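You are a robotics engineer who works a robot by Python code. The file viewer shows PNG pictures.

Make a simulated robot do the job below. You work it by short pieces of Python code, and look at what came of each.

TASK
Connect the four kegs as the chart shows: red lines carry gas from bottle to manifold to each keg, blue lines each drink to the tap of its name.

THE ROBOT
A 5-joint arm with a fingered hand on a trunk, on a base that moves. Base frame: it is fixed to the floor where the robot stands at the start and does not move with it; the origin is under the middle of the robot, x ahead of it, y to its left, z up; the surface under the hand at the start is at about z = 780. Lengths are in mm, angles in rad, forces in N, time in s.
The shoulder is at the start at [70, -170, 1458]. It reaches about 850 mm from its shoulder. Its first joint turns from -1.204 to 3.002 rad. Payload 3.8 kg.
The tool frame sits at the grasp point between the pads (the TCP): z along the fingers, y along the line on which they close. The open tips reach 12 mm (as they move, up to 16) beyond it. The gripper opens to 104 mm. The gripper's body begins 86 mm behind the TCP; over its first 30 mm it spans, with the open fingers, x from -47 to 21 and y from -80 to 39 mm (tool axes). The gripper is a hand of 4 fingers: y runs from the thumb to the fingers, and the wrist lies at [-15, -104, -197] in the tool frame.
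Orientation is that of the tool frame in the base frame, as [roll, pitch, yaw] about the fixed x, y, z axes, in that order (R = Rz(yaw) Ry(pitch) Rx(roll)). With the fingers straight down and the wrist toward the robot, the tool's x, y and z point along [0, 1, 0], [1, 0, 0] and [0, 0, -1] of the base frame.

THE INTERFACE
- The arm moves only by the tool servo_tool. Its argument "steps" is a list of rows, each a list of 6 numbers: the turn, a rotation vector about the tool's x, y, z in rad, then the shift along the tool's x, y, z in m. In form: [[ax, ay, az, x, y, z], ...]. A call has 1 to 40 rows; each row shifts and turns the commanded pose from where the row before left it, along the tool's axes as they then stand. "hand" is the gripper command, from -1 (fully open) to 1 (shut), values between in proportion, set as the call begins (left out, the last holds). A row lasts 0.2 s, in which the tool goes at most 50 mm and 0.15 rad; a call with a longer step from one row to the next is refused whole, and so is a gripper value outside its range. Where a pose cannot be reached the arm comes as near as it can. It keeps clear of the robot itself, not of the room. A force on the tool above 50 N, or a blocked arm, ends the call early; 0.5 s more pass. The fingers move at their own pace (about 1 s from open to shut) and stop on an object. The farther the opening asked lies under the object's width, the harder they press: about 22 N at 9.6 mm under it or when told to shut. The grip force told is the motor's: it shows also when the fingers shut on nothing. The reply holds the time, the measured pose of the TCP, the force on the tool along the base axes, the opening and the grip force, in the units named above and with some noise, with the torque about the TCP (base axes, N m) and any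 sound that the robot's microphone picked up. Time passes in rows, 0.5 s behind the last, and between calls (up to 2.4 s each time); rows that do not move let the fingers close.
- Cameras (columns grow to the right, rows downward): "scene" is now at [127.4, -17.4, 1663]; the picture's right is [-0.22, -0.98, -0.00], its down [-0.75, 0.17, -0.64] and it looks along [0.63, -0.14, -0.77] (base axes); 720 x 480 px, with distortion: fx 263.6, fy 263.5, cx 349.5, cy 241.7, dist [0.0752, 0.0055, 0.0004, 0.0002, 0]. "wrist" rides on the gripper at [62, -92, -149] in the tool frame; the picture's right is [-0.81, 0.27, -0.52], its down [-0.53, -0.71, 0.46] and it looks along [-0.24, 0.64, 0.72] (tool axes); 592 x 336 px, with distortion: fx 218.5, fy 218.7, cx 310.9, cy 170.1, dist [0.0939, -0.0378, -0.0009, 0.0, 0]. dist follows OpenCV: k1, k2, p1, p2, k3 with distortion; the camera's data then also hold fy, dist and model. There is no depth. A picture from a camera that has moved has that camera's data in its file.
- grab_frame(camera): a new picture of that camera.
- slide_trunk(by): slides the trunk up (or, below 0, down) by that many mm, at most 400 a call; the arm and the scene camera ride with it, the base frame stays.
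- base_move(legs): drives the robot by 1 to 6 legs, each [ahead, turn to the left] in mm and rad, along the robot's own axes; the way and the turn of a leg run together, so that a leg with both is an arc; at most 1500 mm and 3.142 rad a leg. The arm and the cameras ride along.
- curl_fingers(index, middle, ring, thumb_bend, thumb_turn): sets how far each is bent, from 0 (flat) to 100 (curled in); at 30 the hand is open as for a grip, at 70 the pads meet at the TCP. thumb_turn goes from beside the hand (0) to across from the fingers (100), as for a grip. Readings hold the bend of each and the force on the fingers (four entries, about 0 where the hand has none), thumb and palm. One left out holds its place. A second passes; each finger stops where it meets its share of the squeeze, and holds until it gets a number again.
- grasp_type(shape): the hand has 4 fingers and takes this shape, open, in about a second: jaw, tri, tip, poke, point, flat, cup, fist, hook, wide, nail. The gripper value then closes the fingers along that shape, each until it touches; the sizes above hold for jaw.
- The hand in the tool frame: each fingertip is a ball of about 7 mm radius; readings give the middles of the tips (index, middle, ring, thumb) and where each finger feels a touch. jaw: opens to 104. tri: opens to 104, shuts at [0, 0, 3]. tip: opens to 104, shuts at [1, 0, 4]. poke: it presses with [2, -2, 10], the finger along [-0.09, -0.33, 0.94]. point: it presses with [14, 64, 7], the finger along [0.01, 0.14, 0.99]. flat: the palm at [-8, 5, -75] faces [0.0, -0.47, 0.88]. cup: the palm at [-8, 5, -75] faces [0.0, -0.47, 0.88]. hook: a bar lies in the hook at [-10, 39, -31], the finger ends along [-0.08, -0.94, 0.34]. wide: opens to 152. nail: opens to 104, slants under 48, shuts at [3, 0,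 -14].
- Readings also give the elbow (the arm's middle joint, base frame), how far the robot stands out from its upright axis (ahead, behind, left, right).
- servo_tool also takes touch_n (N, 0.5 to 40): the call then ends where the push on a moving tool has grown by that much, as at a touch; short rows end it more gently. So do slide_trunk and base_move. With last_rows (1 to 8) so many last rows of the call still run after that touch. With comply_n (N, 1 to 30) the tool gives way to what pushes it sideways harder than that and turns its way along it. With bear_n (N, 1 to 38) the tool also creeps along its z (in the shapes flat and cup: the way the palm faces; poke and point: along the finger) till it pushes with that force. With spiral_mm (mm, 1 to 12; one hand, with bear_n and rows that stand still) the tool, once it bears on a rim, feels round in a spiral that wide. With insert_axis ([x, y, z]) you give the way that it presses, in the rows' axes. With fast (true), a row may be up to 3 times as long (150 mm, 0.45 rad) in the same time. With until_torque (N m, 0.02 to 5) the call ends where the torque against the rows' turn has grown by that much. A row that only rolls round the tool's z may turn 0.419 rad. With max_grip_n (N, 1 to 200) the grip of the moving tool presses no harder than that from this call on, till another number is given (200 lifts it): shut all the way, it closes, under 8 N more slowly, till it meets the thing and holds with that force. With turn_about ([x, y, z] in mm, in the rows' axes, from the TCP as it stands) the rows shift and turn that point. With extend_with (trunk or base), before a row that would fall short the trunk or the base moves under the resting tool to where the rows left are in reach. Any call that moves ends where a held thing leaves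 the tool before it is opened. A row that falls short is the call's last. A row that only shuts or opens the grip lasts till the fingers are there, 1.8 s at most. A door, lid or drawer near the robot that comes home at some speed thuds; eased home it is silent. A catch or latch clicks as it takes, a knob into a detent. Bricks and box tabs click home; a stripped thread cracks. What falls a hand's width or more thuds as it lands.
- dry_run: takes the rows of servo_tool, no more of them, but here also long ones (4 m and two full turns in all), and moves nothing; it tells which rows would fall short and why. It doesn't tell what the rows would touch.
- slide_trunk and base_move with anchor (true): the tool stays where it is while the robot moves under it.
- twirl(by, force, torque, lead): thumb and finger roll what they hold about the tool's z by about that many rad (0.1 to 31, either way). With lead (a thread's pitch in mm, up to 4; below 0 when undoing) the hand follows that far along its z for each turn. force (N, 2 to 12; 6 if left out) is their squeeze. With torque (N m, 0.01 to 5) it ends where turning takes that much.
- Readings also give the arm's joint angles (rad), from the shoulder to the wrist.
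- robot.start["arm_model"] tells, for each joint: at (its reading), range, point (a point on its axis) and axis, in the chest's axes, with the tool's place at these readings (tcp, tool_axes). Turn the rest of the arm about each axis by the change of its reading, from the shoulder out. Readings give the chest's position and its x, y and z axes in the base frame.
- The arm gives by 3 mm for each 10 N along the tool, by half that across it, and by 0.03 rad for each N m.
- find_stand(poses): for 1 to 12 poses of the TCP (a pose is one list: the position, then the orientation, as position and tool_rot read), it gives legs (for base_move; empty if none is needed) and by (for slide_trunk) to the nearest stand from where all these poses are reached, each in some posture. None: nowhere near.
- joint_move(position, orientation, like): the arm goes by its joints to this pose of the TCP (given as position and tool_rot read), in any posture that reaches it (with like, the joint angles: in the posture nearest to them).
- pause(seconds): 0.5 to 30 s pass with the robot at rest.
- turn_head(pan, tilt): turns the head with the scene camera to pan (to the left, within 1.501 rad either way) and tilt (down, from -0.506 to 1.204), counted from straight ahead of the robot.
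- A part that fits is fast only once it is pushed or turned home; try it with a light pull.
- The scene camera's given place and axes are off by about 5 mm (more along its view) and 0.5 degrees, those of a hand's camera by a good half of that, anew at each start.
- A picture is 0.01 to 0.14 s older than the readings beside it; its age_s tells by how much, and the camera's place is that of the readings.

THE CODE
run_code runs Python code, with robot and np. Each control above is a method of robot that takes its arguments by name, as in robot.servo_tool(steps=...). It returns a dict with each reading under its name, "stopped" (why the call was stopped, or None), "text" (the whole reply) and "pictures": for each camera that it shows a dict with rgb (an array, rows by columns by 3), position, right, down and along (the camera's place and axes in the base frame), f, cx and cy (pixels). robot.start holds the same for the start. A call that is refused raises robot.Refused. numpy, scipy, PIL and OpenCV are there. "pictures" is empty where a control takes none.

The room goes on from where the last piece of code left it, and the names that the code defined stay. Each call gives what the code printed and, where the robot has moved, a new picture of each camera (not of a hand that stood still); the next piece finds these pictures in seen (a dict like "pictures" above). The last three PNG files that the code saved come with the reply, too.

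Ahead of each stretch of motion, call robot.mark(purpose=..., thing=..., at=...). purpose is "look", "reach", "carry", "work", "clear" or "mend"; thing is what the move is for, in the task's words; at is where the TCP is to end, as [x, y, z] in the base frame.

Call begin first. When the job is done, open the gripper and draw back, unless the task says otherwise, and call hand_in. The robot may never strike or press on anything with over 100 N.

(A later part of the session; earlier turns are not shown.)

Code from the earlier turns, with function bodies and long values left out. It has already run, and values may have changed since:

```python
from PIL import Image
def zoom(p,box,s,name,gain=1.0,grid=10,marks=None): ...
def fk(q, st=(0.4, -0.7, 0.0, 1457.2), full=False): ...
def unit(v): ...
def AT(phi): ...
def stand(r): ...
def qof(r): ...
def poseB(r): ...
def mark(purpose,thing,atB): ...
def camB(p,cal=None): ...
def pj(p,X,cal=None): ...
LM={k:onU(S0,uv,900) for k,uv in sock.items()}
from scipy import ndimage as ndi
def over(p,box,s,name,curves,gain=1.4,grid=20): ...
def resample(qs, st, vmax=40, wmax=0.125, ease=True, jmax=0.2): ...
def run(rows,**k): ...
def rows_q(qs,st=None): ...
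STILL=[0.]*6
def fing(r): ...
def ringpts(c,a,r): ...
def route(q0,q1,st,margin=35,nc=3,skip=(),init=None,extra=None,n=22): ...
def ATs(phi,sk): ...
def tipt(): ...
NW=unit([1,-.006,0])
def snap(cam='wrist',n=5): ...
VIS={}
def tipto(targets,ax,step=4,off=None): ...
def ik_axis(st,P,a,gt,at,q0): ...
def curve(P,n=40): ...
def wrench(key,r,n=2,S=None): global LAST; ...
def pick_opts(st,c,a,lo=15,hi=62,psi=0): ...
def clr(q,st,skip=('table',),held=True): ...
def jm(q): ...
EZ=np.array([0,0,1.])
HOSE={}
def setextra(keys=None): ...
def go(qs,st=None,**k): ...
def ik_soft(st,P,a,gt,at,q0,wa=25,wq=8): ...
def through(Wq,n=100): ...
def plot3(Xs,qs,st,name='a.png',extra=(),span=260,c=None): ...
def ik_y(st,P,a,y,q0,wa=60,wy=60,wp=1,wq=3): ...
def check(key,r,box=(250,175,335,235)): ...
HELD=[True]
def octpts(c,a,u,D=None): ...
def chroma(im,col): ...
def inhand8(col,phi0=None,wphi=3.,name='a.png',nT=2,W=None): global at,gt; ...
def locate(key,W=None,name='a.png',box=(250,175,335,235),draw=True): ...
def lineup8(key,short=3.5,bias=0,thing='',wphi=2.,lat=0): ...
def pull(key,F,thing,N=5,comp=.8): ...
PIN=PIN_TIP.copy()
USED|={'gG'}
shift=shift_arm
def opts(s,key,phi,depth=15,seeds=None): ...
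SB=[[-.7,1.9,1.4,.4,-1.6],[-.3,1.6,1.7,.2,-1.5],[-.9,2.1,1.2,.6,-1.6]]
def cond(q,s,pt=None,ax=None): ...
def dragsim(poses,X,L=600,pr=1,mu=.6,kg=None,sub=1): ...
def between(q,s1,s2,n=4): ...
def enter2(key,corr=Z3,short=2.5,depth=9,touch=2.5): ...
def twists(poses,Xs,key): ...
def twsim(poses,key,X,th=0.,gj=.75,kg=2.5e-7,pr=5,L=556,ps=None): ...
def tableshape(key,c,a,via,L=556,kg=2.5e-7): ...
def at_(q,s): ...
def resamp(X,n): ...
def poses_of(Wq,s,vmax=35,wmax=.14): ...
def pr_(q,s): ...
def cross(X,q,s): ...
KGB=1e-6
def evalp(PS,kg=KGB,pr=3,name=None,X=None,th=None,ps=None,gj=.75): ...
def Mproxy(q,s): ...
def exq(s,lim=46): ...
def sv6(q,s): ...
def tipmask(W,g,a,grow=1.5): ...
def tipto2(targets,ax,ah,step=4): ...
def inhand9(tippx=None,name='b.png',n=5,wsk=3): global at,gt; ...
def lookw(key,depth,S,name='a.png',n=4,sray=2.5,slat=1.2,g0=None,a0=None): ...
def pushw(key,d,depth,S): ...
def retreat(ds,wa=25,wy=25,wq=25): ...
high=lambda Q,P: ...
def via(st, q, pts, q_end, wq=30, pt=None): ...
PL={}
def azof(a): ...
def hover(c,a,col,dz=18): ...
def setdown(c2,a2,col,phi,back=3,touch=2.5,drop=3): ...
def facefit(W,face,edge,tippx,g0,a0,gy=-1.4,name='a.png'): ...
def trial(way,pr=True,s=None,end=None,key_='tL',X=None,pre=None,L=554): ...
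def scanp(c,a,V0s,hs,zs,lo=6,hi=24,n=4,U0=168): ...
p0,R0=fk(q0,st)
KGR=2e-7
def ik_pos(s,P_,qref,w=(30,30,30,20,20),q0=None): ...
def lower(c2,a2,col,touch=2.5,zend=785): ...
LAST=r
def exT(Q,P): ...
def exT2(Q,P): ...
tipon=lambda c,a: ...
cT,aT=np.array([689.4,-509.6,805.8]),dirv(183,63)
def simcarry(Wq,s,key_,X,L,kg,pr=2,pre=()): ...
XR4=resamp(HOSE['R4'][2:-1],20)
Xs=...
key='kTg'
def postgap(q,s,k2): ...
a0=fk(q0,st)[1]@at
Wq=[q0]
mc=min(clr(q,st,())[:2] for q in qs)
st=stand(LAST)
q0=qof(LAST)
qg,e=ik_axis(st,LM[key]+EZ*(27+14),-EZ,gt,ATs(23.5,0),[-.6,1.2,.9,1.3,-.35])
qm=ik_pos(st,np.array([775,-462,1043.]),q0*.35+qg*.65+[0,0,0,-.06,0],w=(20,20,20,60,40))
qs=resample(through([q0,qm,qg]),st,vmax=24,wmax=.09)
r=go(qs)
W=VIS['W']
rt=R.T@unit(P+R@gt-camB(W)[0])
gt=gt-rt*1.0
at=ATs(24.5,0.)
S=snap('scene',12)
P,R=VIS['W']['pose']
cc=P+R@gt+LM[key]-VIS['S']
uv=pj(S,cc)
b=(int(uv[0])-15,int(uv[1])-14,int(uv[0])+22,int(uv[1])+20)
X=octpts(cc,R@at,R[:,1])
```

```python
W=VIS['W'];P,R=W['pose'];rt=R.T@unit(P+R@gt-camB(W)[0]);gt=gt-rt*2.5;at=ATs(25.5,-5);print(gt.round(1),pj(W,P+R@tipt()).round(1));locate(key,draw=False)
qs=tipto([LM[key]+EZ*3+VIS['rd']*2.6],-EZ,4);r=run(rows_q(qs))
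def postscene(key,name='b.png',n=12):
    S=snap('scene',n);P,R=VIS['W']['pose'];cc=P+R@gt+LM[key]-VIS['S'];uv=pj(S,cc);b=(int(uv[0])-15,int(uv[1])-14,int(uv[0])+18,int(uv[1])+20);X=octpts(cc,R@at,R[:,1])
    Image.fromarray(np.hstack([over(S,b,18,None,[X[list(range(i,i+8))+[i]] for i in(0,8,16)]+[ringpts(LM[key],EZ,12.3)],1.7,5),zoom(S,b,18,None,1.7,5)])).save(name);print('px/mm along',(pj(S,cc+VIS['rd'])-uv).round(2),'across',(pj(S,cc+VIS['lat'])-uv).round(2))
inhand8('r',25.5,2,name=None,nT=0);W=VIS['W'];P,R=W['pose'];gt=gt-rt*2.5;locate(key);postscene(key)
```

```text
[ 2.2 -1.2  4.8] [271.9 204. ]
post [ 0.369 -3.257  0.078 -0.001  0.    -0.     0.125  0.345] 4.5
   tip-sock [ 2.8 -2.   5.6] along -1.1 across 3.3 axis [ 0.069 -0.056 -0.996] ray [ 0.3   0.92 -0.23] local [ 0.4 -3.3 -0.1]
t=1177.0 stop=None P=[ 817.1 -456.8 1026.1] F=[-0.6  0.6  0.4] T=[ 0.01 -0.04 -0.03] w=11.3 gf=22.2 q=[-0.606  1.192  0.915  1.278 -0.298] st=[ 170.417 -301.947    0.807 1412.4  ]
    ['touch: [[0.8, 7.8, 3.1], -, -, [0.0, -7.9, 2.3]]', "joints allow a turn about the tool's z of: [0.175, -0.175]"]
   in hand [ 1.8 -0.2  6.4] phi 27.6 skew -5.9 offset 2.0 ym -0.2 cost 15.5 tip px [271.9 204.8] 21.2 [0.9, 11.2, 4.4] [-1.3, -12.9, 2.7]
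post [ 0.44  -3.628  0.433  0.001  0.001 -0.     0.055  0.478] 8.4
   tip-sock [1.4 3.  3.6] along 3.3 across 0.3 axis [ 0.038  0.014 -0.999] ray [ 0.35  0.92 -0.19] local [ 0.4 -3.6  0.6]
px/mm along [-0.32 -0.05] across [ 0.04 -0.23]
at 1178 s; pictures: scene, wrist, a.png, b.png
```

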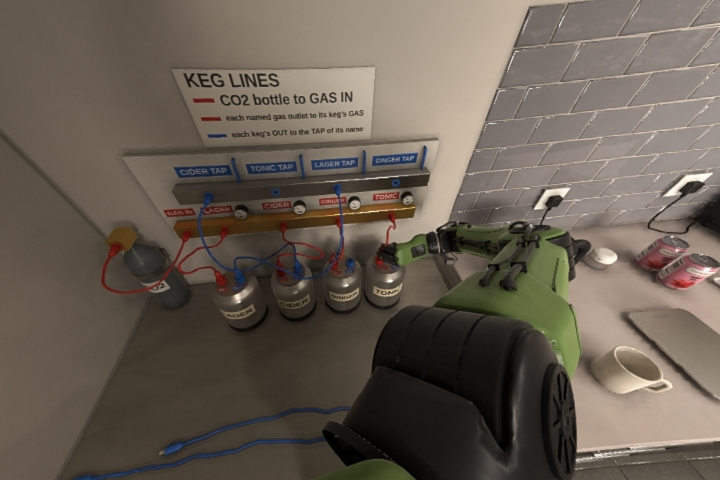

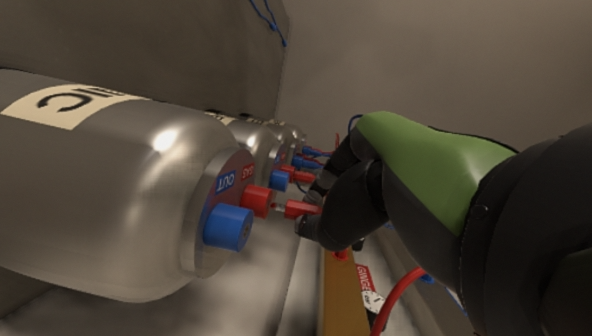

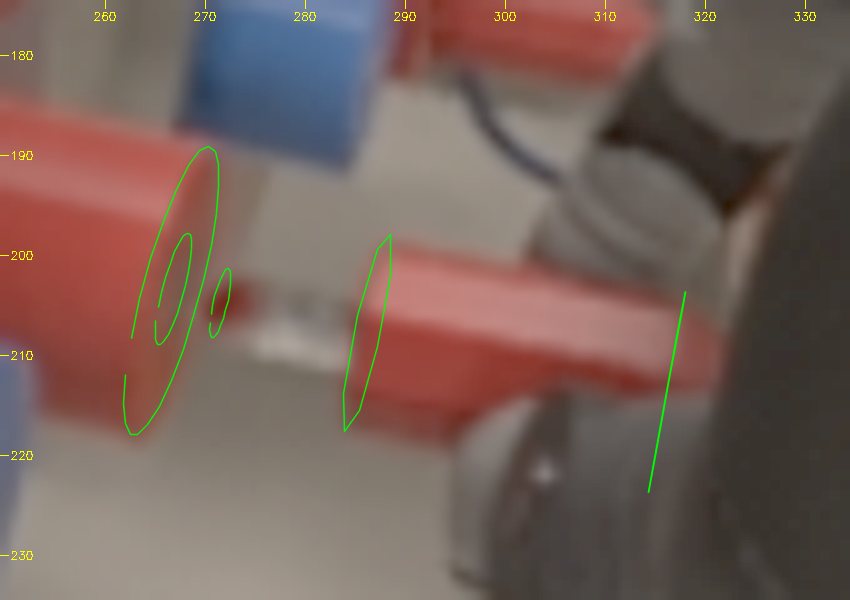

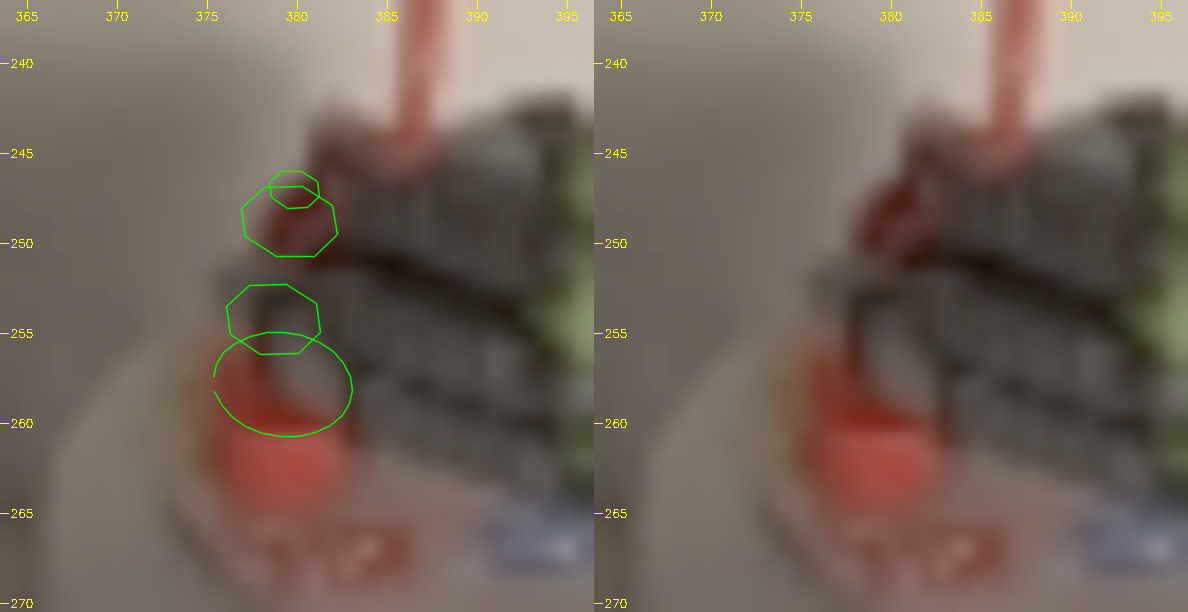

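```python
r=enter2(key,corr=VIS['rd']*2.7-VIS['lat']*.2,short=2.)
F,M=check(key,r)
Image.fromarray(zoom(VIS['Wc'],(255,185,315,228),18,None,2.0,5)).save('b.png')
```

```text
t=1179.5 stop=stopped in row 7: the force on the tool changed by as much as was asked; the commanded pose now lies on the row's line, as far along as the tool got P=[ 818.1 -456.3 1018.5] F=[-0.6 -0.3 -0.6] T=[ 0.01 -0.04 -0.03] w=11.0 gf=21.9 q=[-0.613  1.192  0.932  1.237 -0.257] st=[ 170.429 -302.046    0.807 1412.4  ]
    ['touch: [[0.8, 7.0, 3.0], -, -, [0.0, -8.2, 2.6]]', "joints allow a turn about the tool's z of: [0.0, -0.175]", "stopped in row 7: the force on the tool changed by as much as was asked; the commanded pose now lies on the row's line, as far along as the tool got"]
   depth 4.2
   F [-0.4 -0.4 -0.1] M [  0. -48. -33.] [] tip-sock [ 1.2  3.3 -2.4] 20.3
at 1180 s; pictures: scene, wrist, a.png, b.png
```

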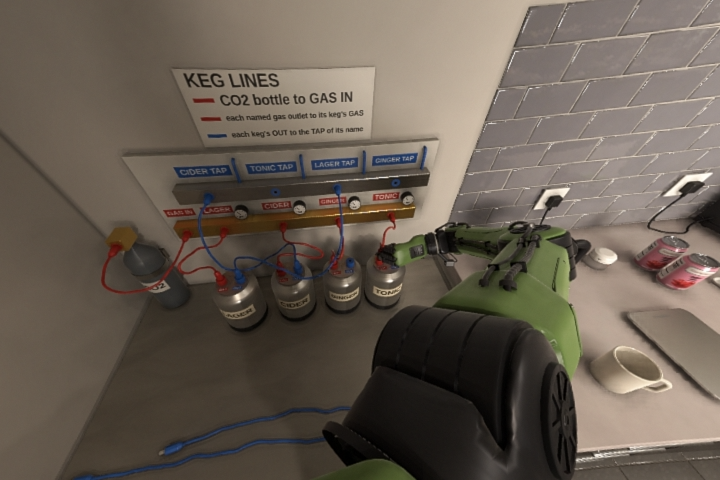

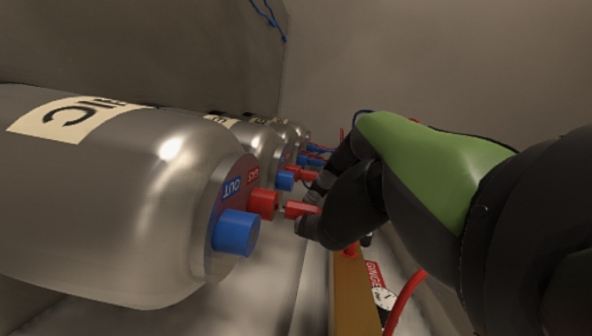

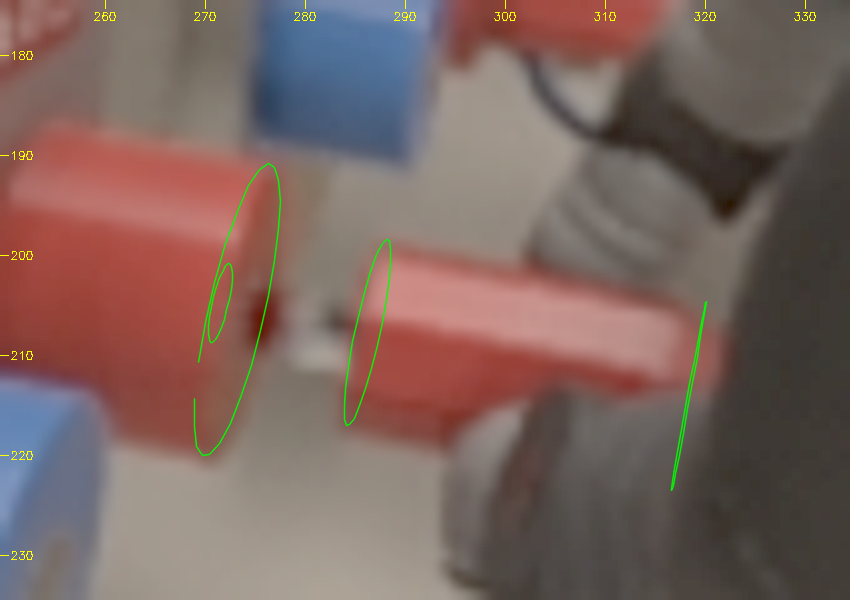

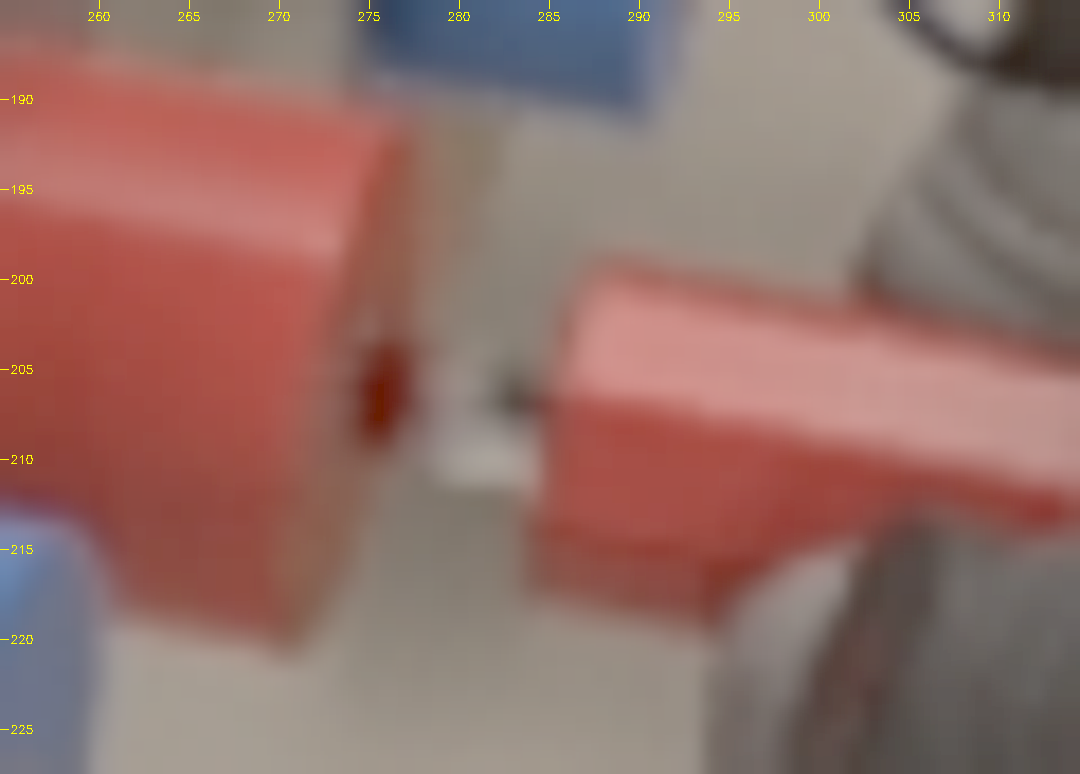

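```python
def pview(name='a.png'):
    W=snap(n=3);VIS['Wc']=W;Image.fromarray(zoom(W,(258,184,326,228),17,None,2.0,5)).save(name)
def pushf(key,d):
    r=shift(np.array(d,float),3);F,M,h=wrench(key,r,1,S=VIS['S']);print('  cmd',np.round(d,1),'F',F.round(1),'M',M.round(),h,LAST['fingertips'][0],LAST['fingertips'][3],LAST['finger forces'][0],r['stopped'],[l[:80] for l in r['text'].split('\n') if 'reach' in l]);pview();return F,M,bool(h)
VIS['S']=VIS['S']+VIS['rd']*2.7
F,M,sn=pushf(key,-EZ*5-poseB(LAST)[1][:,1]*[.3,.3,0])
```

```text
cmd [ 0.2 -0.2 -5. ] F [-0.1 -0.4  4.5] M [  0. -13.  16.] [] [0.9, 11.2, 4.4] [-0.6, -13.2, 1.5] 20.8 None []
at 1182 s; pictures: scene, wrist, a.png
```

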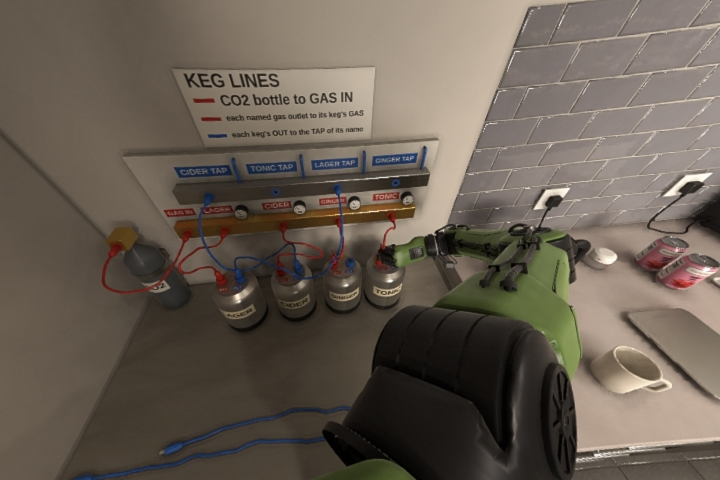

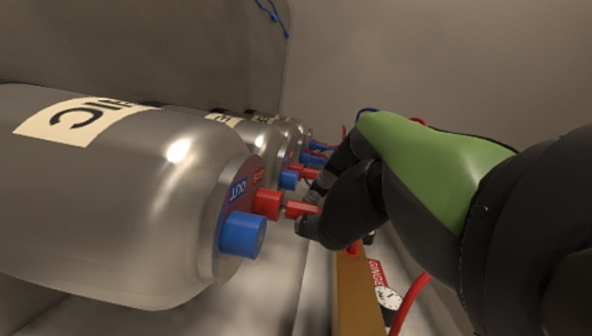

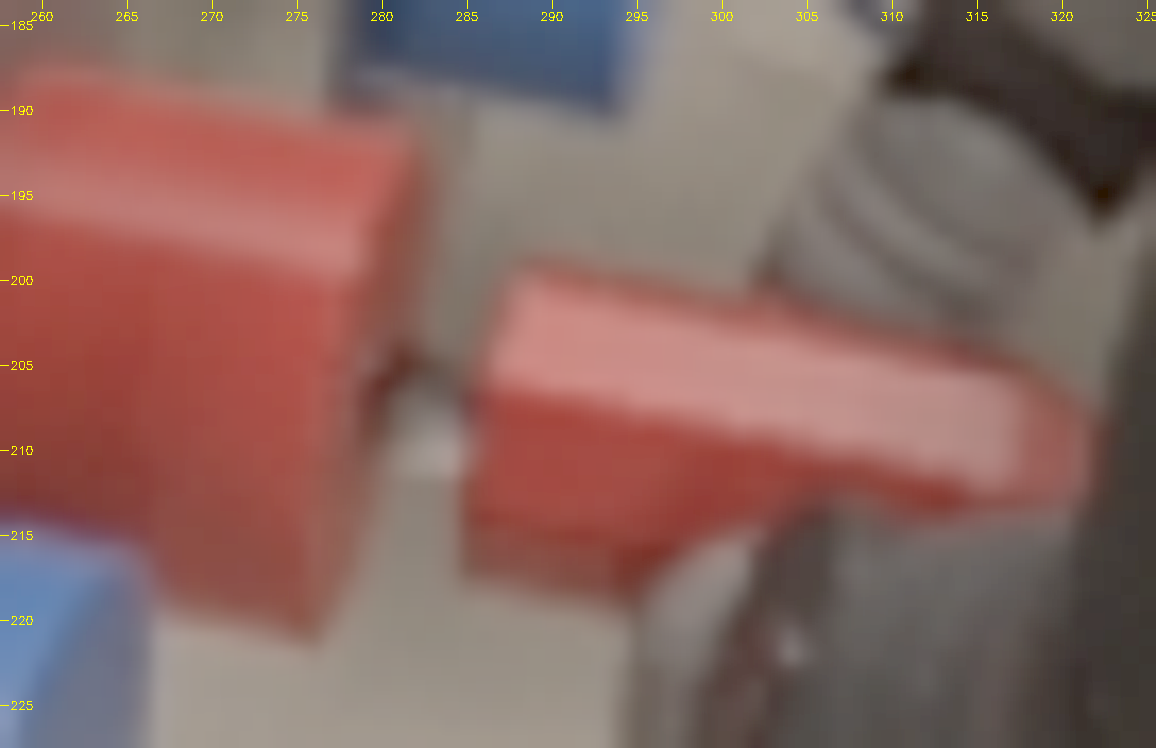

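```python
yv=poseB(LAST)[1][:,1]*[1,1,0]
F,M,sn=pushf(key,-EZ*7-yv*.8)
if not sn: F,M,sn=pushf(key,-EZ*4.5-yv*.5)
```

```text
cmd [ 0.5 -0.6 -7. ] F [-1.2 -0.8 10. ] M [ 20. -46.   3.] [] [1.0, 13.0, 4.6] [0.2, -11.5, 2.0] 21.8 None []
  cmd [ 0.3 -0.4 -4.5] F [ 0.1 -2.3 15.5] M [ 59. -11.  -5.] ['heard: snap'] [1.0, 13.0, 4.6] [-1.0, -12.7, 2.1] 20.3 None []
at 1186 s; pictures: scene, wrist, a.png
```

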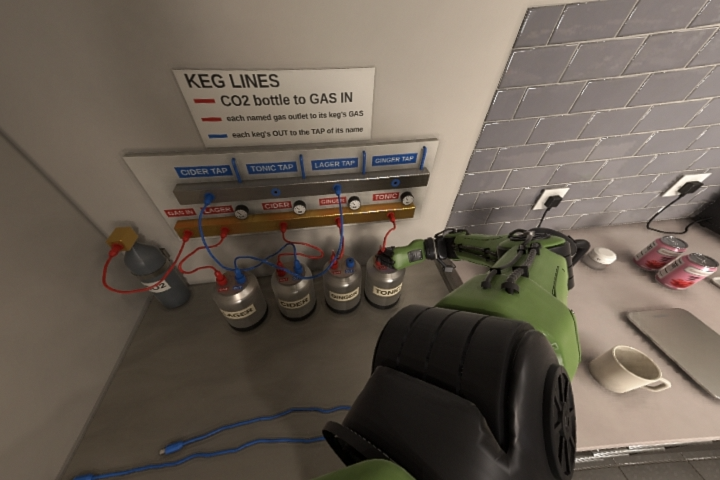

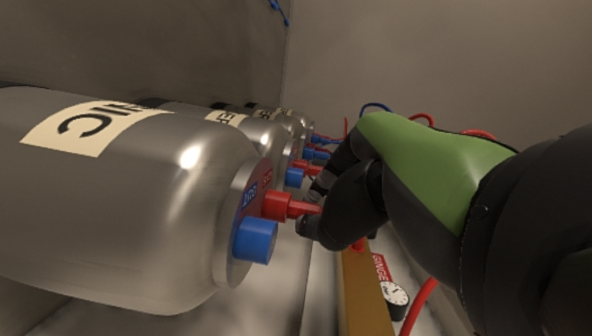

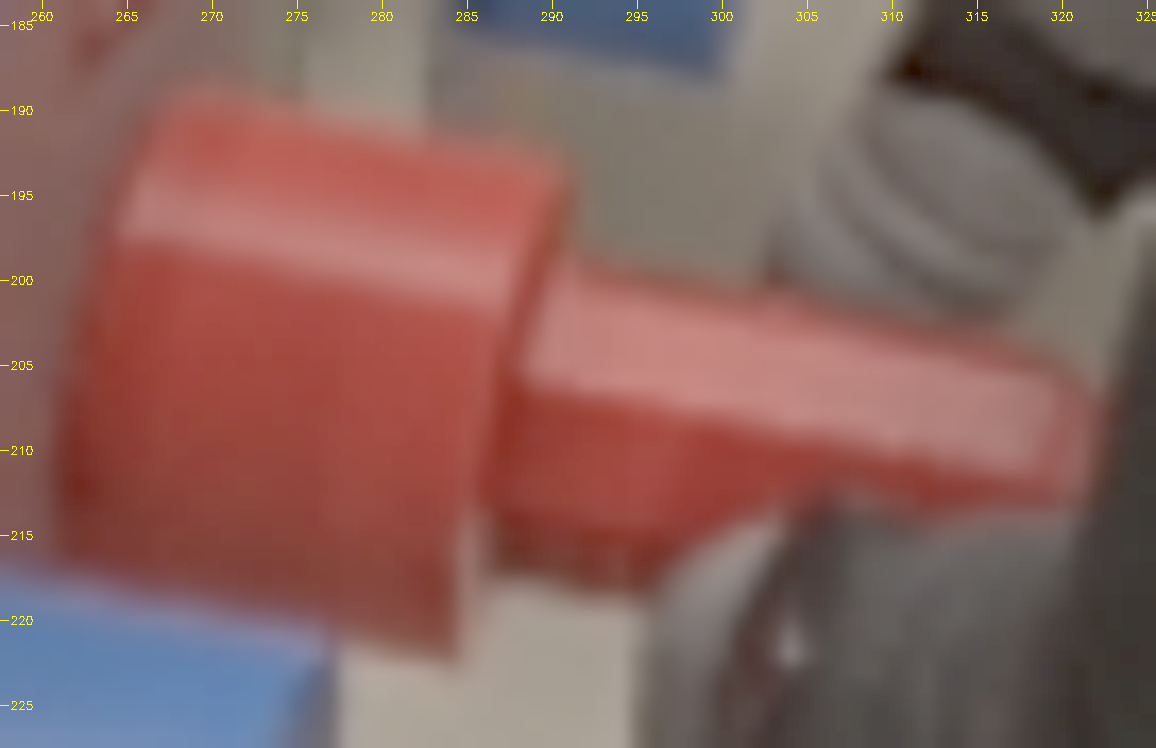

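```python
ok=pull(key,F,'the red plug in the TONIC keg GAS post',N=4.5,comp=.66);print(ok,qof(LAST))
```

```text
pull [ 0.   2.7 -8.7] moved [ 2.  -1.4  6.4] [] 19.8
True [-0.604  1.176  0.925  1.223 -0.265]
at 1187 s; pictures: scene, wrist, a.png
```

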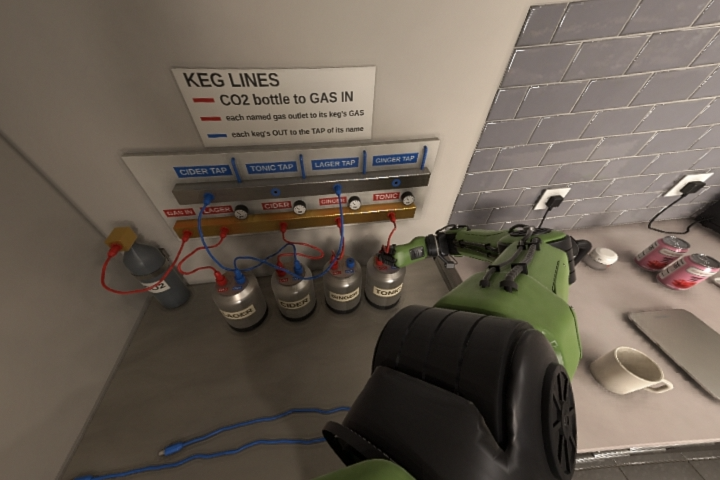

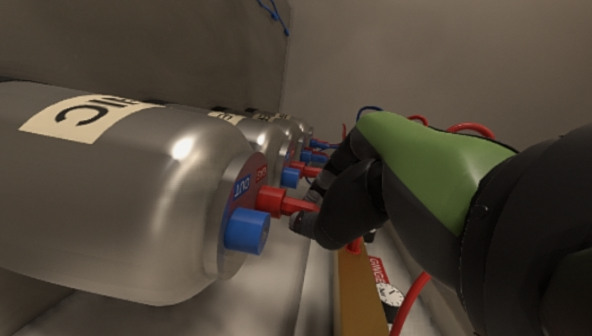

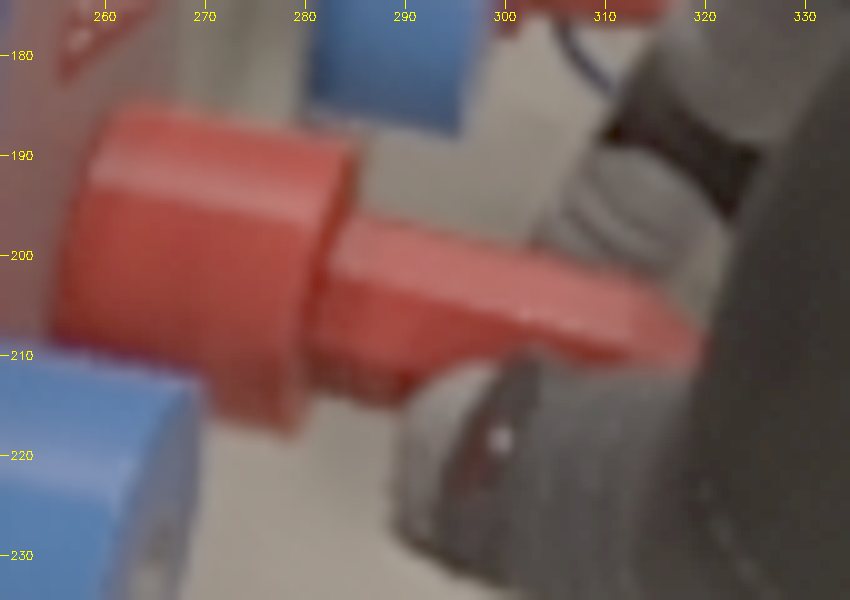

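```python
USED.add('kTg')
st=stand(LAST);q0=qof(LAST);p_,R=fk(q0,st);gt,at=PIN.copy(),AT(26);p0=p_+R@PIN;away=unit(-R[:,2]*[1,1,0])
W1=ik_y(st,p0+away*14,R@at,R[:,1],q0,wa=30,wy=100,wq=10);W2=ik_y(st,p0+away*35+[-18,0,0],R@at,R[:,1],W1,wa=15,wy=60,wq=10);W3=ik_y(st,p0+away*45+[-70,0,-15],R@at,R[:,1],W2,wa=8,wy=30,wq=10)
qs=resample(through([q0,W1,W2,W3]),st,vmax=20,wmax=.08)
for q in qs: p,R=fk(q,st);print(q.round(2),p.round(),(R@at).round(2),R[:,1].round(2),clr(q,st)[:2],postgap(q,st,'kTo'))
assert qs[:,3].max()<1.42
mark('clear','red TONIC gas line at the TONIC keg',fk(qs[-1],st)[0])
r=run([STILL]*2+rows_q(qs),hand=.42);HELD[0]=False
```

```text
[-0.6   1.18  0.92  1.22 -0.26] [ 822. -458. 1015.] [-0.08  0.07 -0.99] [-0.59  0.8   0.1 ] (22, 'kegT') (np.float64(23.2), 22)
[-0.62  1.18  0.91  1.26 -0.27] [ 815. -465. 1014.] [-0.09  0.07 -0.99] [-0.6   0.79  0.11] (21, 'kegT') (np.float64(22.6), 22)
[-0.64  1.17  0.89  1.33 -0.28] [ 801. -474. 1014.] [-0.11  0.08 -0.99] [-0.63  0.77  0.13] (21, 'kegT') (np.float64(22.9), 22)
[-0.67  1.17  0.87  1.39 -0.3 ] [ 784. -480. 1013.] [-0.12  0.09 -0.99] [-0.65  0.74  0.14] (26, 'kegT') (np.float64(28.5), 22)
[-0.69  1.15  0.87  1.44 -0.33] [ 768. -483. 1012.] [-0.12  0.11 -0.99] [-0.68  0.72  0.16] (35, 'kegT') (np.float64(37.4), 22)
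[-0.71  1.13  0.87  1.48 -0.37] [ 751. -485. 1008.] [-0.12  0.13 -0.98] [-0.7   0.7   0.18] (42, 'kegT') (np.float64(48.4), 22)
[-0.72  1.1   0.88  1.51 -0.41] [ 734. -487. 1004.] [-0.11  0.15 -0.98] [-0.71  0.68  0.18] (48, 'kegT') (np.float64(61.2), 22)
[-0.74  1.09  0.88  1.52 -0.44] [ 723. -487. 1000.] [-0.1   0.17 -0.98] [-0.72  0.67  0.19] (53, 'kegT') (np.float64(71.0), 22)
[-0.74  1.08  0.89  1.53 -0.45] [ 718. -487.  999.] [-0.1   0.18 -0.98] [-0.72  0.67  0.19] (56, 'kegT') (np.float64(75.3), 22)
Traceback (most recent call last):
  File "code595", line 6, in <module>
    assert qs[:,3].max()<1.42
           ^^^^^^^^^^^^^^^^^^
AssertionError
at 1187 s; pictures: none, as the robot has not moved
```

```python
W1=ik_y(st,p0+away*14,R0@at,R0[:,1],q0,wa=30,wy=100,wq=10) if False else W1
W2=ik_pos(st,p0+away*30+[-22,0,-2],q0+[-.06,0,0,.02,-.04],w=(15,15,15,80,60));W3=ik_pos(st,p0+away*35+[-75,0,-25],q0+[-.12,-.1,.05,-.05,-.2],w=(15,15,15,80,60))
qs=resample(through([q0,W1,W2,W3]),st,vmax=20,wmax=.08)
for q in qs: p,R=fk(q,st);print(q.round(2),p.round(),(R@at).round(2),R[:,1].round(2),clr(q,st)[:2],postgap(q,st,'kTo'))
assert qs[:,3].max()<1.42 and min(clr(q,st)[0] for q in qs)>12
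mark('clear','red TONIC gas line at the TONIC keg',fk(qs[-1],st)[0])
r=run([STILL]*2+rows_q(qs),hand=.42);HELD[0]=False
```

```text
[-0.6   1.18  0.92  1.22 -0.26] [ 822. -458. 1015.] [-0.08  0.07 -0.99] [-0.59  0.8   0.1 ] (22, 'kegT') (np.float64(23.2), 22)
[-0.62  1.18  0.91  1.27 -0.27] [ 814. -465. 1015.] [-0.09  0.07 -0.99] [-0.6   0.79  0.11] (22, 'kegT') (np.float64(23.2), 22)
[-0.68  1.21  0.92  1.27 -0.28] [ 804. -475. 1011.] [-0.11  0.02 -0.99] [-0.63  0.77  0.08] (20, 'kegT') (np.float64(22.2), 22)
[-0.74  1.26  0.95  1.27 -0.28] [ 798. -477. 1014.] [-0.12 -0.04 -0.99] [-0.67  0.74  0.05] (26, 'kegT') (np.float64(27.8), 22)
[-0.8   1.31  0.98  1.27 -0.29] [ 790. -477. 1015.] [-0.13 -0.09 -0.99] [-0.71  0.7   0.03] (30, 'kegT') (np.float64(31.9), 22)
[-0.86  1.34  1.01  1.27 -0.31] [ 775. -477. 1011.] [-0.15 -0.14 -0.98] [-0.75  0.66  0.02] (33, 'kegT') (np.float64(34.0), 22)
[-0.92  1.36  1.05  1.26 -0.35] [ 757. -479. 1003.] [-0.16 -0.18 -0.97] [-0.78  0.62  0.01] (38, 'kegT') (np.float64(39.1), 22)
[-0.98  1.37  1.09  1.25 -0.41] [ 739. -479.  995.] [-0.14 -0.21 -0.97] [-0.81  0.58 -0.01] (40, 'kegT') (np.float64(48.6), 22)
[-1.01  1.38  1.12  1.24 -0.45] [ 727. -480.  990.] [-0.12 -0.22 -0.97] [-0.83  0.55 -0.02] (42, 'kegT') (np.float64(57.3), 22)
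[-1.03  1.38  1.13  1.23 -0.47] [ 722. -480.  988.] [-0.12 -0.22 -0.97] [-0.84  0.54 -0.02] (44, 'kegT') (np.float64(61.4), 22)
t=1191.2 stop=None P=[ 719.4 -482.7  990.2] F=[-0.8 -0.6 -0.5] T=[ 0.02  0.   -0.05] w=31.5 gf=0.1 q=[-1.025  1.379  1.122  1.246 -0.468] st=[ 172.177 -301.521    0.807 1412.2  ]
    ["joints allow a turn about the tool's z of: [0.0, 0.0]"]
at 1191 s; pictures: scene, wrist
```

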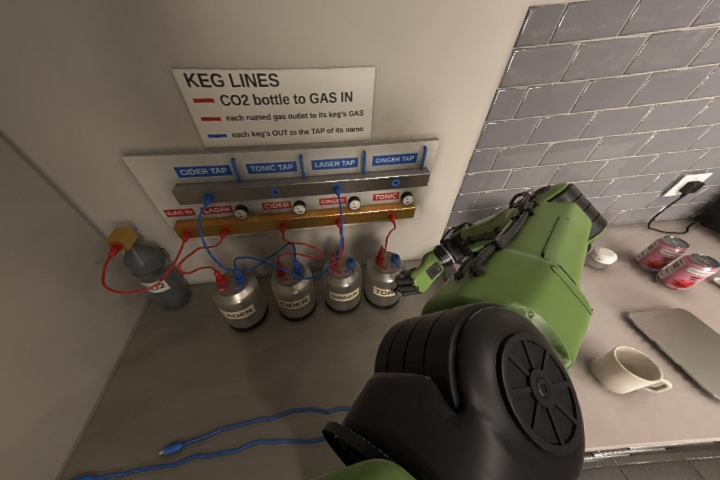

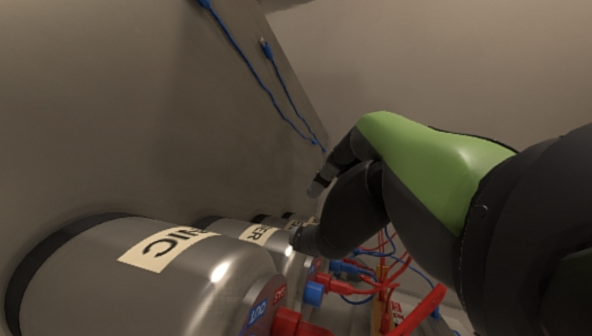

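```python
HOSE['R4']=np.vstack([LM['gT']-NW*8,LM['gT']-NW*20,Xs[-1] if False else simcarry([ik_axis(st,cT,aT,PIN,AT(20),[-.7,.76,1.1,.57,-.29])[0],[-.86,.99,1.05,1.26,-.52],[-.84,1.28,.97,1.56,-.63],[-.6,1.18,.92,1.22,-.3]],st,'gT',XR4,342,KGR,pr=0)[1][-1],LM['kTg']+EZ*8])
S=snap('scene',10);setextra(['R5','R2','R1','R3','B4','B3','R4'])
Image.fromarray(over(S,(180,160,430,320),5.2,None,[curve(HOSE[k],45) for k in ('R4','R3','R1','B3','B4','R2')],1.5,10)).save('a.png')
cR,aR=PL['B2R'];st=stand(LAST)
for h in (.26,.3,.34,.38,.42):
    for z in (1450,1468,1482):
        s=(st[0],st[1],h,z);print(h,z,[(round(ph),q.round(2).tolist(),round(jm(q),2),round(sv6(q,s))) for ph,q in pick_opts(s,cR-aR*3,aR,6,34)])
for h in (.8,.9,1.0):
    for z in (1440,1485):
        s=(st[0],st[1],h,z);print('tT',h,z,[(q.round(2).tolist(),round(jm(q),2),clr(q,s)[:2],round(cond(q,s,PIN,AT(18))),fk(q,s)[1][:,1].round(2).tolist()) for q in opts(s,'tT',18,seeds=SB)])
```

```text
My [-1, -1, -2, -5, -8, -11, -14, -15, -17, -16, -15, -12, -11, -14, -18, -22, -25, -28]
0.26 1450 [(15, [0.05, 0.04, 1.11, -1.87, -2.77], np.float64(0.12), 85)]
0.26 1468 [(15, [0.09, 0.04, 0.99, -1.79, -2.77], np.float64(0.2), 75)]
0.26 1482 [(15, [0.13, 0.04, 0.89, -1.71, -2.77], np.float64(0.21), 65)]
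0.3 1450 [(18, [0.03, 0.07, 1.14, -1.87, -2.76], np.float64(0.12), 88)]
0.3 1468 [(17, [0.07, 0.07, 1.02, -1.79, -2.76], np.float64(0.2), 78)]
0.3 1482 [(17, [0.1, 0.06, 0.92, -1.72, -2.76], np.float64(0.22), 69)]
0.34 1450 [(20, [0.03, 0.07, 1.11, -1.87, -2.69], np.float64(0.11), 86)]
0.34 1468 [(20, [0.07, 0.07, 0.99, -1.79, -2.69], np.float64(0.2), 75)]
0.34 1482 [(20, [0.1, 0.07, 0.89, -1.72, -2.69], np.float64(0.27), 65)]
0.38 1450 [(23, [0.03, 0.08, 1.09, -1.88, -2.62], np.float64(0.11), 83)]
0.38 1468 [(23, [0.07, 0.07, 0.96, -1.79, -2.62], np.float64(0.2), 72)]
0.38 1482 [(23, [0.11, 0.07, 0.85, -1.72, -2.62], np.float64(0.27), 61)]
0.42 1450 [(26, [0.03, 0.08, 1.05, -1.88, -2.55], np.float64(0.11), 79)]
0.42 1468 [(26, [0.04, 0.1, 0.99, -1.79, -2.61], np.float64(0.19), 74)]
0.42 1482 [(25, [0.08, 0.1, 0.88, -1.72, -2.61], np.float64(0.26), 64)]
tT 0.8 1440 [([-0.85, 2.23, 1.52, 0.28, -1.35], np.float64(0.29), (11, 'tapbar'), 63, [-0.0, -0.33, -0.94])]
tT 0.8 1485 [([-0.98, 2.32, 1.47, 0.24, -1.3], np.float64(0.15), (11, 'tapbar'), 63, [-0.0, -0.45, -0.89])]
tT 0.9 1440 [([-0.68, 1.83, 1.52, 0.3, -1.56], np.float64(0.45), (12, 'tapbar'), 56, [-0.0, -0.07, -1.0])]
tT 0.9 1485 [([-0.86, 2.01, 1.5, 0.23, -1.47], np.float64(0.27), (11, 'tapbar'), 63, [-0.0, -0.29, -0.96])]
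tT 1.0 1440 []
tT 1.0 1485 [([-0.57, 1.46, 1.4, 0.42, -1.78], np.float64(0.56), (14, 'tapbar'), 24, [0.0, 0.13, -0.99])]
at 1191 s; pictures: a.png
```

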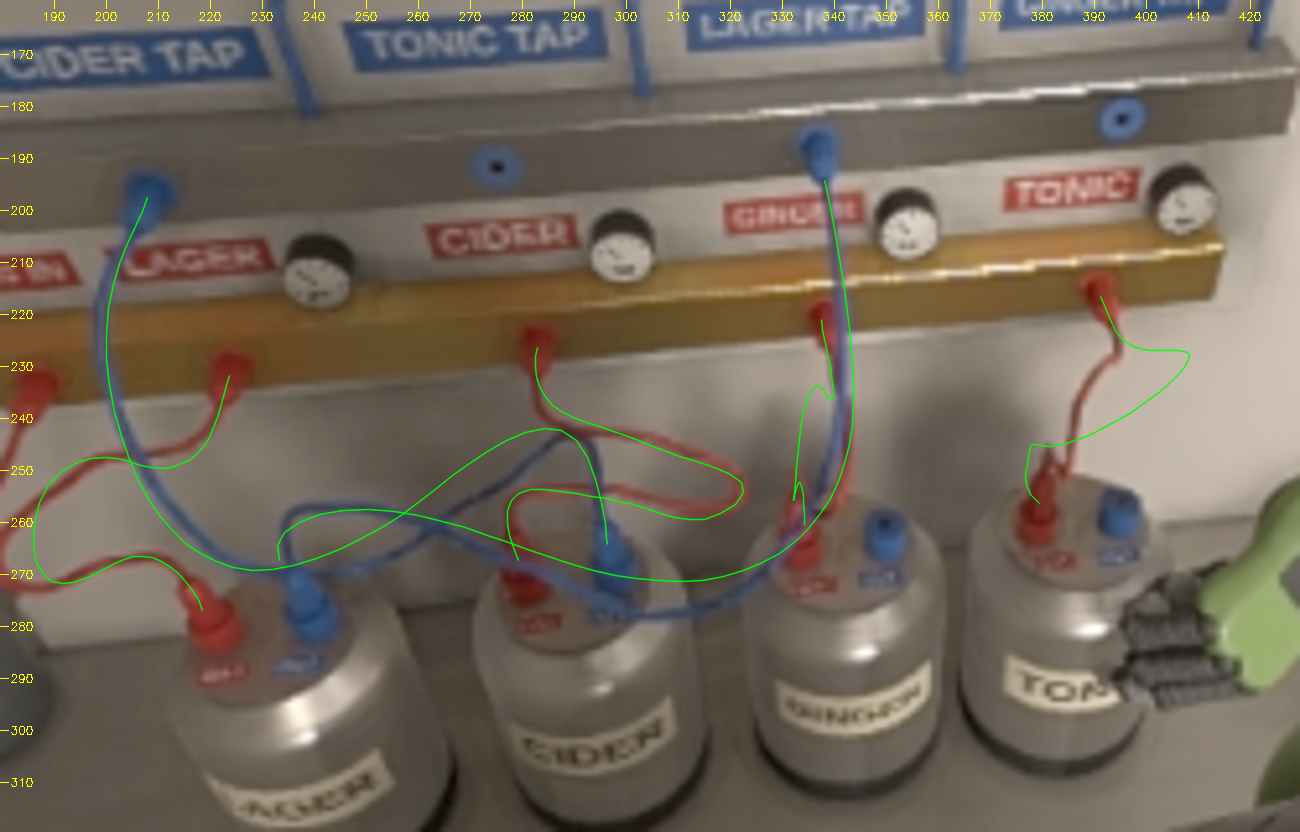

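```python
X=HOSE['R4'].copy();w=np.sin(np.linspace(0,np.pi,len(X)))**1.5;X[:,1]+=28*w;HOSE['R4']=X
X=HOSE['B3'].copy();w=np.exp(-((X[:,1]+215)/70)**2);X[:,2]-=14*w;X[:,0]-=10*w;HOSE['B3']=np.vstack([LM['tL']-NW*8,LM['tL']-NW*20,X,LM['kLo']+EZ*8]);setextra(['R5','R2','R1','R3','B4','B3','R4'])
def trace(S,c0,c1,n=14):
    C=np.linspace(c0,c1,n);out=[]
    for p in C:
        P3=p+np.outer(np.arange(-70,71,2),[1,0,0]);uv=pj(S,P3);ok=(uv[:,1]<478)&(uv[:,0]>1);ch=chroma(S['rgb'],'b');v=ndi.map_coordinates(ch,[uv[:,1],uv[:,0]],order=1)*ok;out.append((P3[v.argmax()],v.max()))
    return out
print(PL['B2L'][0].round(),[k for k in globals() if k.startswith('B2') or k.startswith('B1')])
XB2=resamp([cR-aR*19,(474,-400,783),(490,-330,783),(505,-260,783),(515,-190,783),(512,-120,783),(500,-40,783),(485,40,783),PL['B2L'][0]-PL['B2L'][1]*19,PL['B2L'][0]+PL['B2L'][1]*14],28)
Image.fromarray(over(S,(60,380,380,480),4,None,[XB2],1.5,20)).save('b.png')
gt,at=np.array([3.2,-.6,6.5]),AT(21)
sP=(st[0],st[1],.36,1468);s1=(st[0],st[1],.36,1486);sT=(st[0],st[1],.87,1486)
ph,qP=pick_opts(sP,cR-aR*3,aR,6,34)[0];qT=opts(sT,'tT',20,depth=-16,seeds=SB)[0];print(ph,qP.round(2),qT.round(2))
for q in ([.0,.08,1.3,-1.7,-2.62],[-.1,.1,1.6,-1.45,-2.55],[-.2,.15,1.8,-1.1,-2.5],[-.4,.25,1.9,-.5,-2.45],[-.55,.45,1.95,0,-2.4],[-.6,.7,1.95,.3,-2.3]):
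    p,R=fk(q,s1);print(q,p.round(),(R@at).round(2),R[:,1].round(2),clr(q,s1,())[:2],fk(q,sT)[0].round(),min(clr(q,s,())[:2] for q_,s in between(q,s1,sT,8)))
```

```text
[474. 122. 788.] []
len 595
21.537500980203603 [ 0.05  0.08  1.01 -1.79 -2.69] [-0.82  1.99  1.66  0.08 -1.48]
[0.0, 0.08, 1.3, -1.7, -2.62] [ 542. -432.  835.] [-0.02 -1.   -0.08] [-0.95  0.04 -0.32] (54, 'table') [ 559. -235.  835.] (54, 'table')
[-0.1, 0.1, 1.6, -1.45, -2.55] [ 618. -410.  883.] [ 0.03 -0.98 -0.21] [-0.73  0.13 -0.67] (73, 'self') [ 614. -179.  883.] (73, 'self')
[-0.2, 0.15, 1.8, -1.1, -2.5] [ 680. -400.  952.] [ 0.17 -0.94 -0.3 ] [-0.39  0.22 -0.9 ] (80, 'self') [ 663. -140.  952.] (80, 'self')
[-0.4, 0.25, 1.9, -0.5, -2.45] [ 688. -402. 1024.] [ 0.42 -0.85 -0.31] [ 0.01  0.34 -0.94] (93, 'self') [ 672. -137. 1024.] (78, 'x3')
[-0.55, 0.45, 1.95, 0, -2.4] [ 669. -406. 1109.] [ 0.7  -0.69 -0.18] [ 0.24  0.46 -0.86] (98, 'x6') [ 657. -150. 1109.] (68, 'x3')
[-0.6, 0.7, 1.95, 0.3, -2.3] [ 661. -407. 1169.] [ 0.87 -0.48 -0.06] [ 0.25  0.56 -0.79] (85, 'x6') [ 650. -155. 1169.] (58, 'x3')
at 1191 s; pictures: b.png
```

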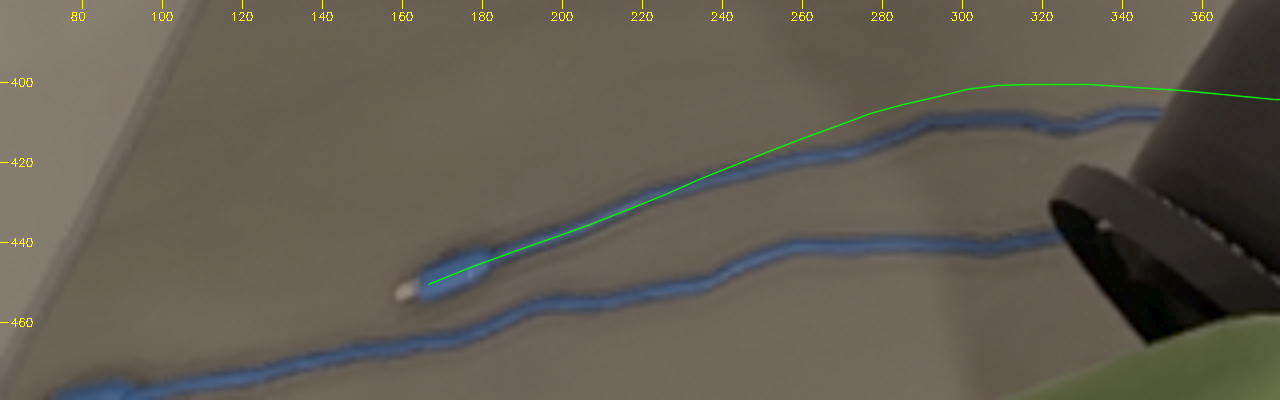

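```python
XB2[:,0]-=np.interp(XB2[:,1],[-470,-330,-190,-40,122],[0,8,20,2,0])
qL=np.array([-.22,.15,1.78,-1.0,-2.5]);A1=[qP,[.0,.08,1.3,-1.7,-2.63],[-.1,.1,1.6,-1.42,-2.56],qL]
def exT3(Q,P):
    T=np.array([(lambda p,R:p+R@tipt())(*fk(q,sT)) for q in Q]);return np.r_[np.maximum(0,np.minimum(1205-P[:,2],(P[:,0]-670)*1.5)),np.maximum(0,T[:,0]-904)*2,np.maximum(0,-190-P[:,1])*.6]
B=route(qL,qT,sT,margin=42,nc=5,extra=exT3,init=[[-.4,.25,1.9,-.5,-2.45],[-.55,.5,1.95,0,-2.4],[-.65,.9,2.,.3,-2.2],[-.7,1.3,1.95,.35,-1.95],[-.78,1.7,1.8,.2,-1.7]],n=30)
for q in list(B[::10])+[B[-1]]: p,R=fk(q,sT);print(q.round(2),(p+R@gt).round(),(R@at).round(2),R[:,1].round(2),clr(q,sT,())[:2],round(sv6(q,sT)))
PS=between(qP,sP,s1,1)+poses_of(A1,s1)+between(qL,s1,sT,8)+poses_of(list(B[::6])+[qT],sT)
Xs=dragsim(PS,XB2,L=590,pr=3,kg=KGB,mu=.45)
plot3(Xs[::2]+[Xs[-1]],[qT],sT,span=380,c=(680,-150,1000),extra=[curve(HOSE[k],45) for k in ('R1','R2','R3','B4','B3','R4')])
```

```text
[-0.22  0.15  1.78 -1.   -2.5 ] [ 671. -137.  946.] [ 0.62 -0.72 -0.31] [-0.41  0.04 -0.91] (80, 'self') 111
[-0.33  0.22  1.88 -0.79 -2.5 ] [ 677. -147.  983.] [ 0.72 -0.63 -0.28] [-0.27  0.12 -0.96] (89, 'self') 102
[-0.43  0.3   1.95 -0.6  -2.49] [ 677. -158. 1018.] [ 0.8  -0.55 -0.24] [-0.16  0.18 -0.97] (99, 'self') 97
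[-0.52  0.42  2.   -0.43 -2.46] [ 677. -164. 1060.] [ 0.88 -0.44 -0.17] [-0.07  0.25 -0.97] (108, 'x3') 94
[-0.58  0.57  2.05 -0.26 -2.42] [ 676. -161. 1106.] [ 0.95 -0.29 -0.1 ] [-0.    0.31 -0.95] (92, 'x3') 93
[-0.61  0.74  2.08 -0.1  -2.35] [ 671. -153. 1149.] [ 0.99 -0.12 -0.03] [ 0.01  0.37 -0.93] (75, 'x3') 91
[-0.63  0.93  2.08  0.02 -2.27] [ 668. -143. 1181.] [1.   0.04 0.01] [-0.01  0.39 -0.92] (62, 'x3') 94
[-0.63  1.12  2.06  0.11 -2.16] [ 676. -136. 1201.] [0.99 0.16 0.02] [-0.04  0.35 -0.93] (57, 'x3') 96
[-0.63  1.31  2.01  0.15 -2.04] [ 700. -135. 1208.] [0.97 0.23 0.  ] [-0.06  0.27 -0.96] (66, 'x3') 97
[-0.65  1.49  1.94  0.15 -1.91] [ 740. -140. 1208.] [ 0.97  0.22 -0.02] [-0.05  0.14 -0.99] (60, 'x3') 96
[-0.68  1.67  1.85  0.13 -1.76] [ 790. -150. 1206.] [ 0.99  0.17 -0.03] [-0.03 -0.01 -1.  ] (59, 'x3') 95
[-0.75  1.85  1.75  0.1  -1.62] [ 840. -160. 1205.] [ 1.    0.09 -0.02] [-0.   -0.15 -0.99] (73, 'x3') 93
[-0.82  1.99  1.66  0.08 -1.48] [ 877. -165. 1202.] [ 1.    0.01 -0.  ] [-0.   -0.25 -0.97] (43, 'tapbar') 91
[ 471. -469.  804.] [-0.01 -1.    0.01] My 15 Mflat -4 tail [472. 136. 780.] az 98 sl 3 hand 24 (71, 'self')
[ 554. -433.  834.] [-0.01 -0.99 -0.1 ] My 23 Mflat 22 tail [469. 155. 780.] az 101 sl 4 hand 22 (70, 'self')
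[ 622. -413.  875.] [ 0.04 -0.98 -0.21] My 23 Mflat 42 tail [470. 152. 780.] az 98 sl 3 hand 19 (73, 'self')
[ 675. -403.  927.] [ 0.14 -0.94 -0.3 ] My 14 Mflat 57 tail [472. 125. 780.] az 106 sl 3 hand 15 (77, 'self')
[ 697. -335.  946.] [ 0.31 -0.9  -0.31] My 29 Mflat 42 tail [474. 115. 780.] az 109 sl 4 hand 21 (80, 'self')
[ 694. -235.  946.] [ 0.48 -0.82 -0.31] My 45 Mflat 30 tail [474. 117. 780.] az 105 sl 4 hand 26 (80, 'self')
[ 671. -137.  946.] [ 0.62 -0.72 -0.31] My 47 Mflat 39 tail [475. 117. 780.] az 99 sl 3 hand 25 (80, 'self')
[ 677. -159. 1022.] [ 0.81 -0.54 -0.23] My -34 Mflat 49 tail [475. 119. 780.] az 95 sl 4 hand 3 (101, 'self')
[ 675. -160. 1113.] [ 0.96 -0.27 -0.09] My -27 Mflat 61 tail [474. 120. 780.] az 97 sl 3 hand 5 (89, 'x3')
[ 670. -139. 1191.] [1.   0.1  0.02] My -19 Mflat 72 tail [471. 118. 778.] az 105 sl 7 hand 6 (59, 'x3')
[ 746. -141. 1208.] [ 0.98  0.22 -0.02] My 6 Mflat 80 tail [490.  85. 777.] az 126 sl 15 hand 12 (60, 'x3')
[ 844. -161. 1205.] [ 1.    0.08 -0.02] My 24 Mflat 73 tail [540.  33. 777.] az 138 sl 14 hand 17 (73, 'tapbar')
[ 877. -165. 1202.] [ 1.    0.01 -0.  ] My 29 Mflat 69 tail [558.  18. 777.] az 143 sl 14 hand 18 (43, 'tapbar')
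at 1191 s; pictures: a.png
```

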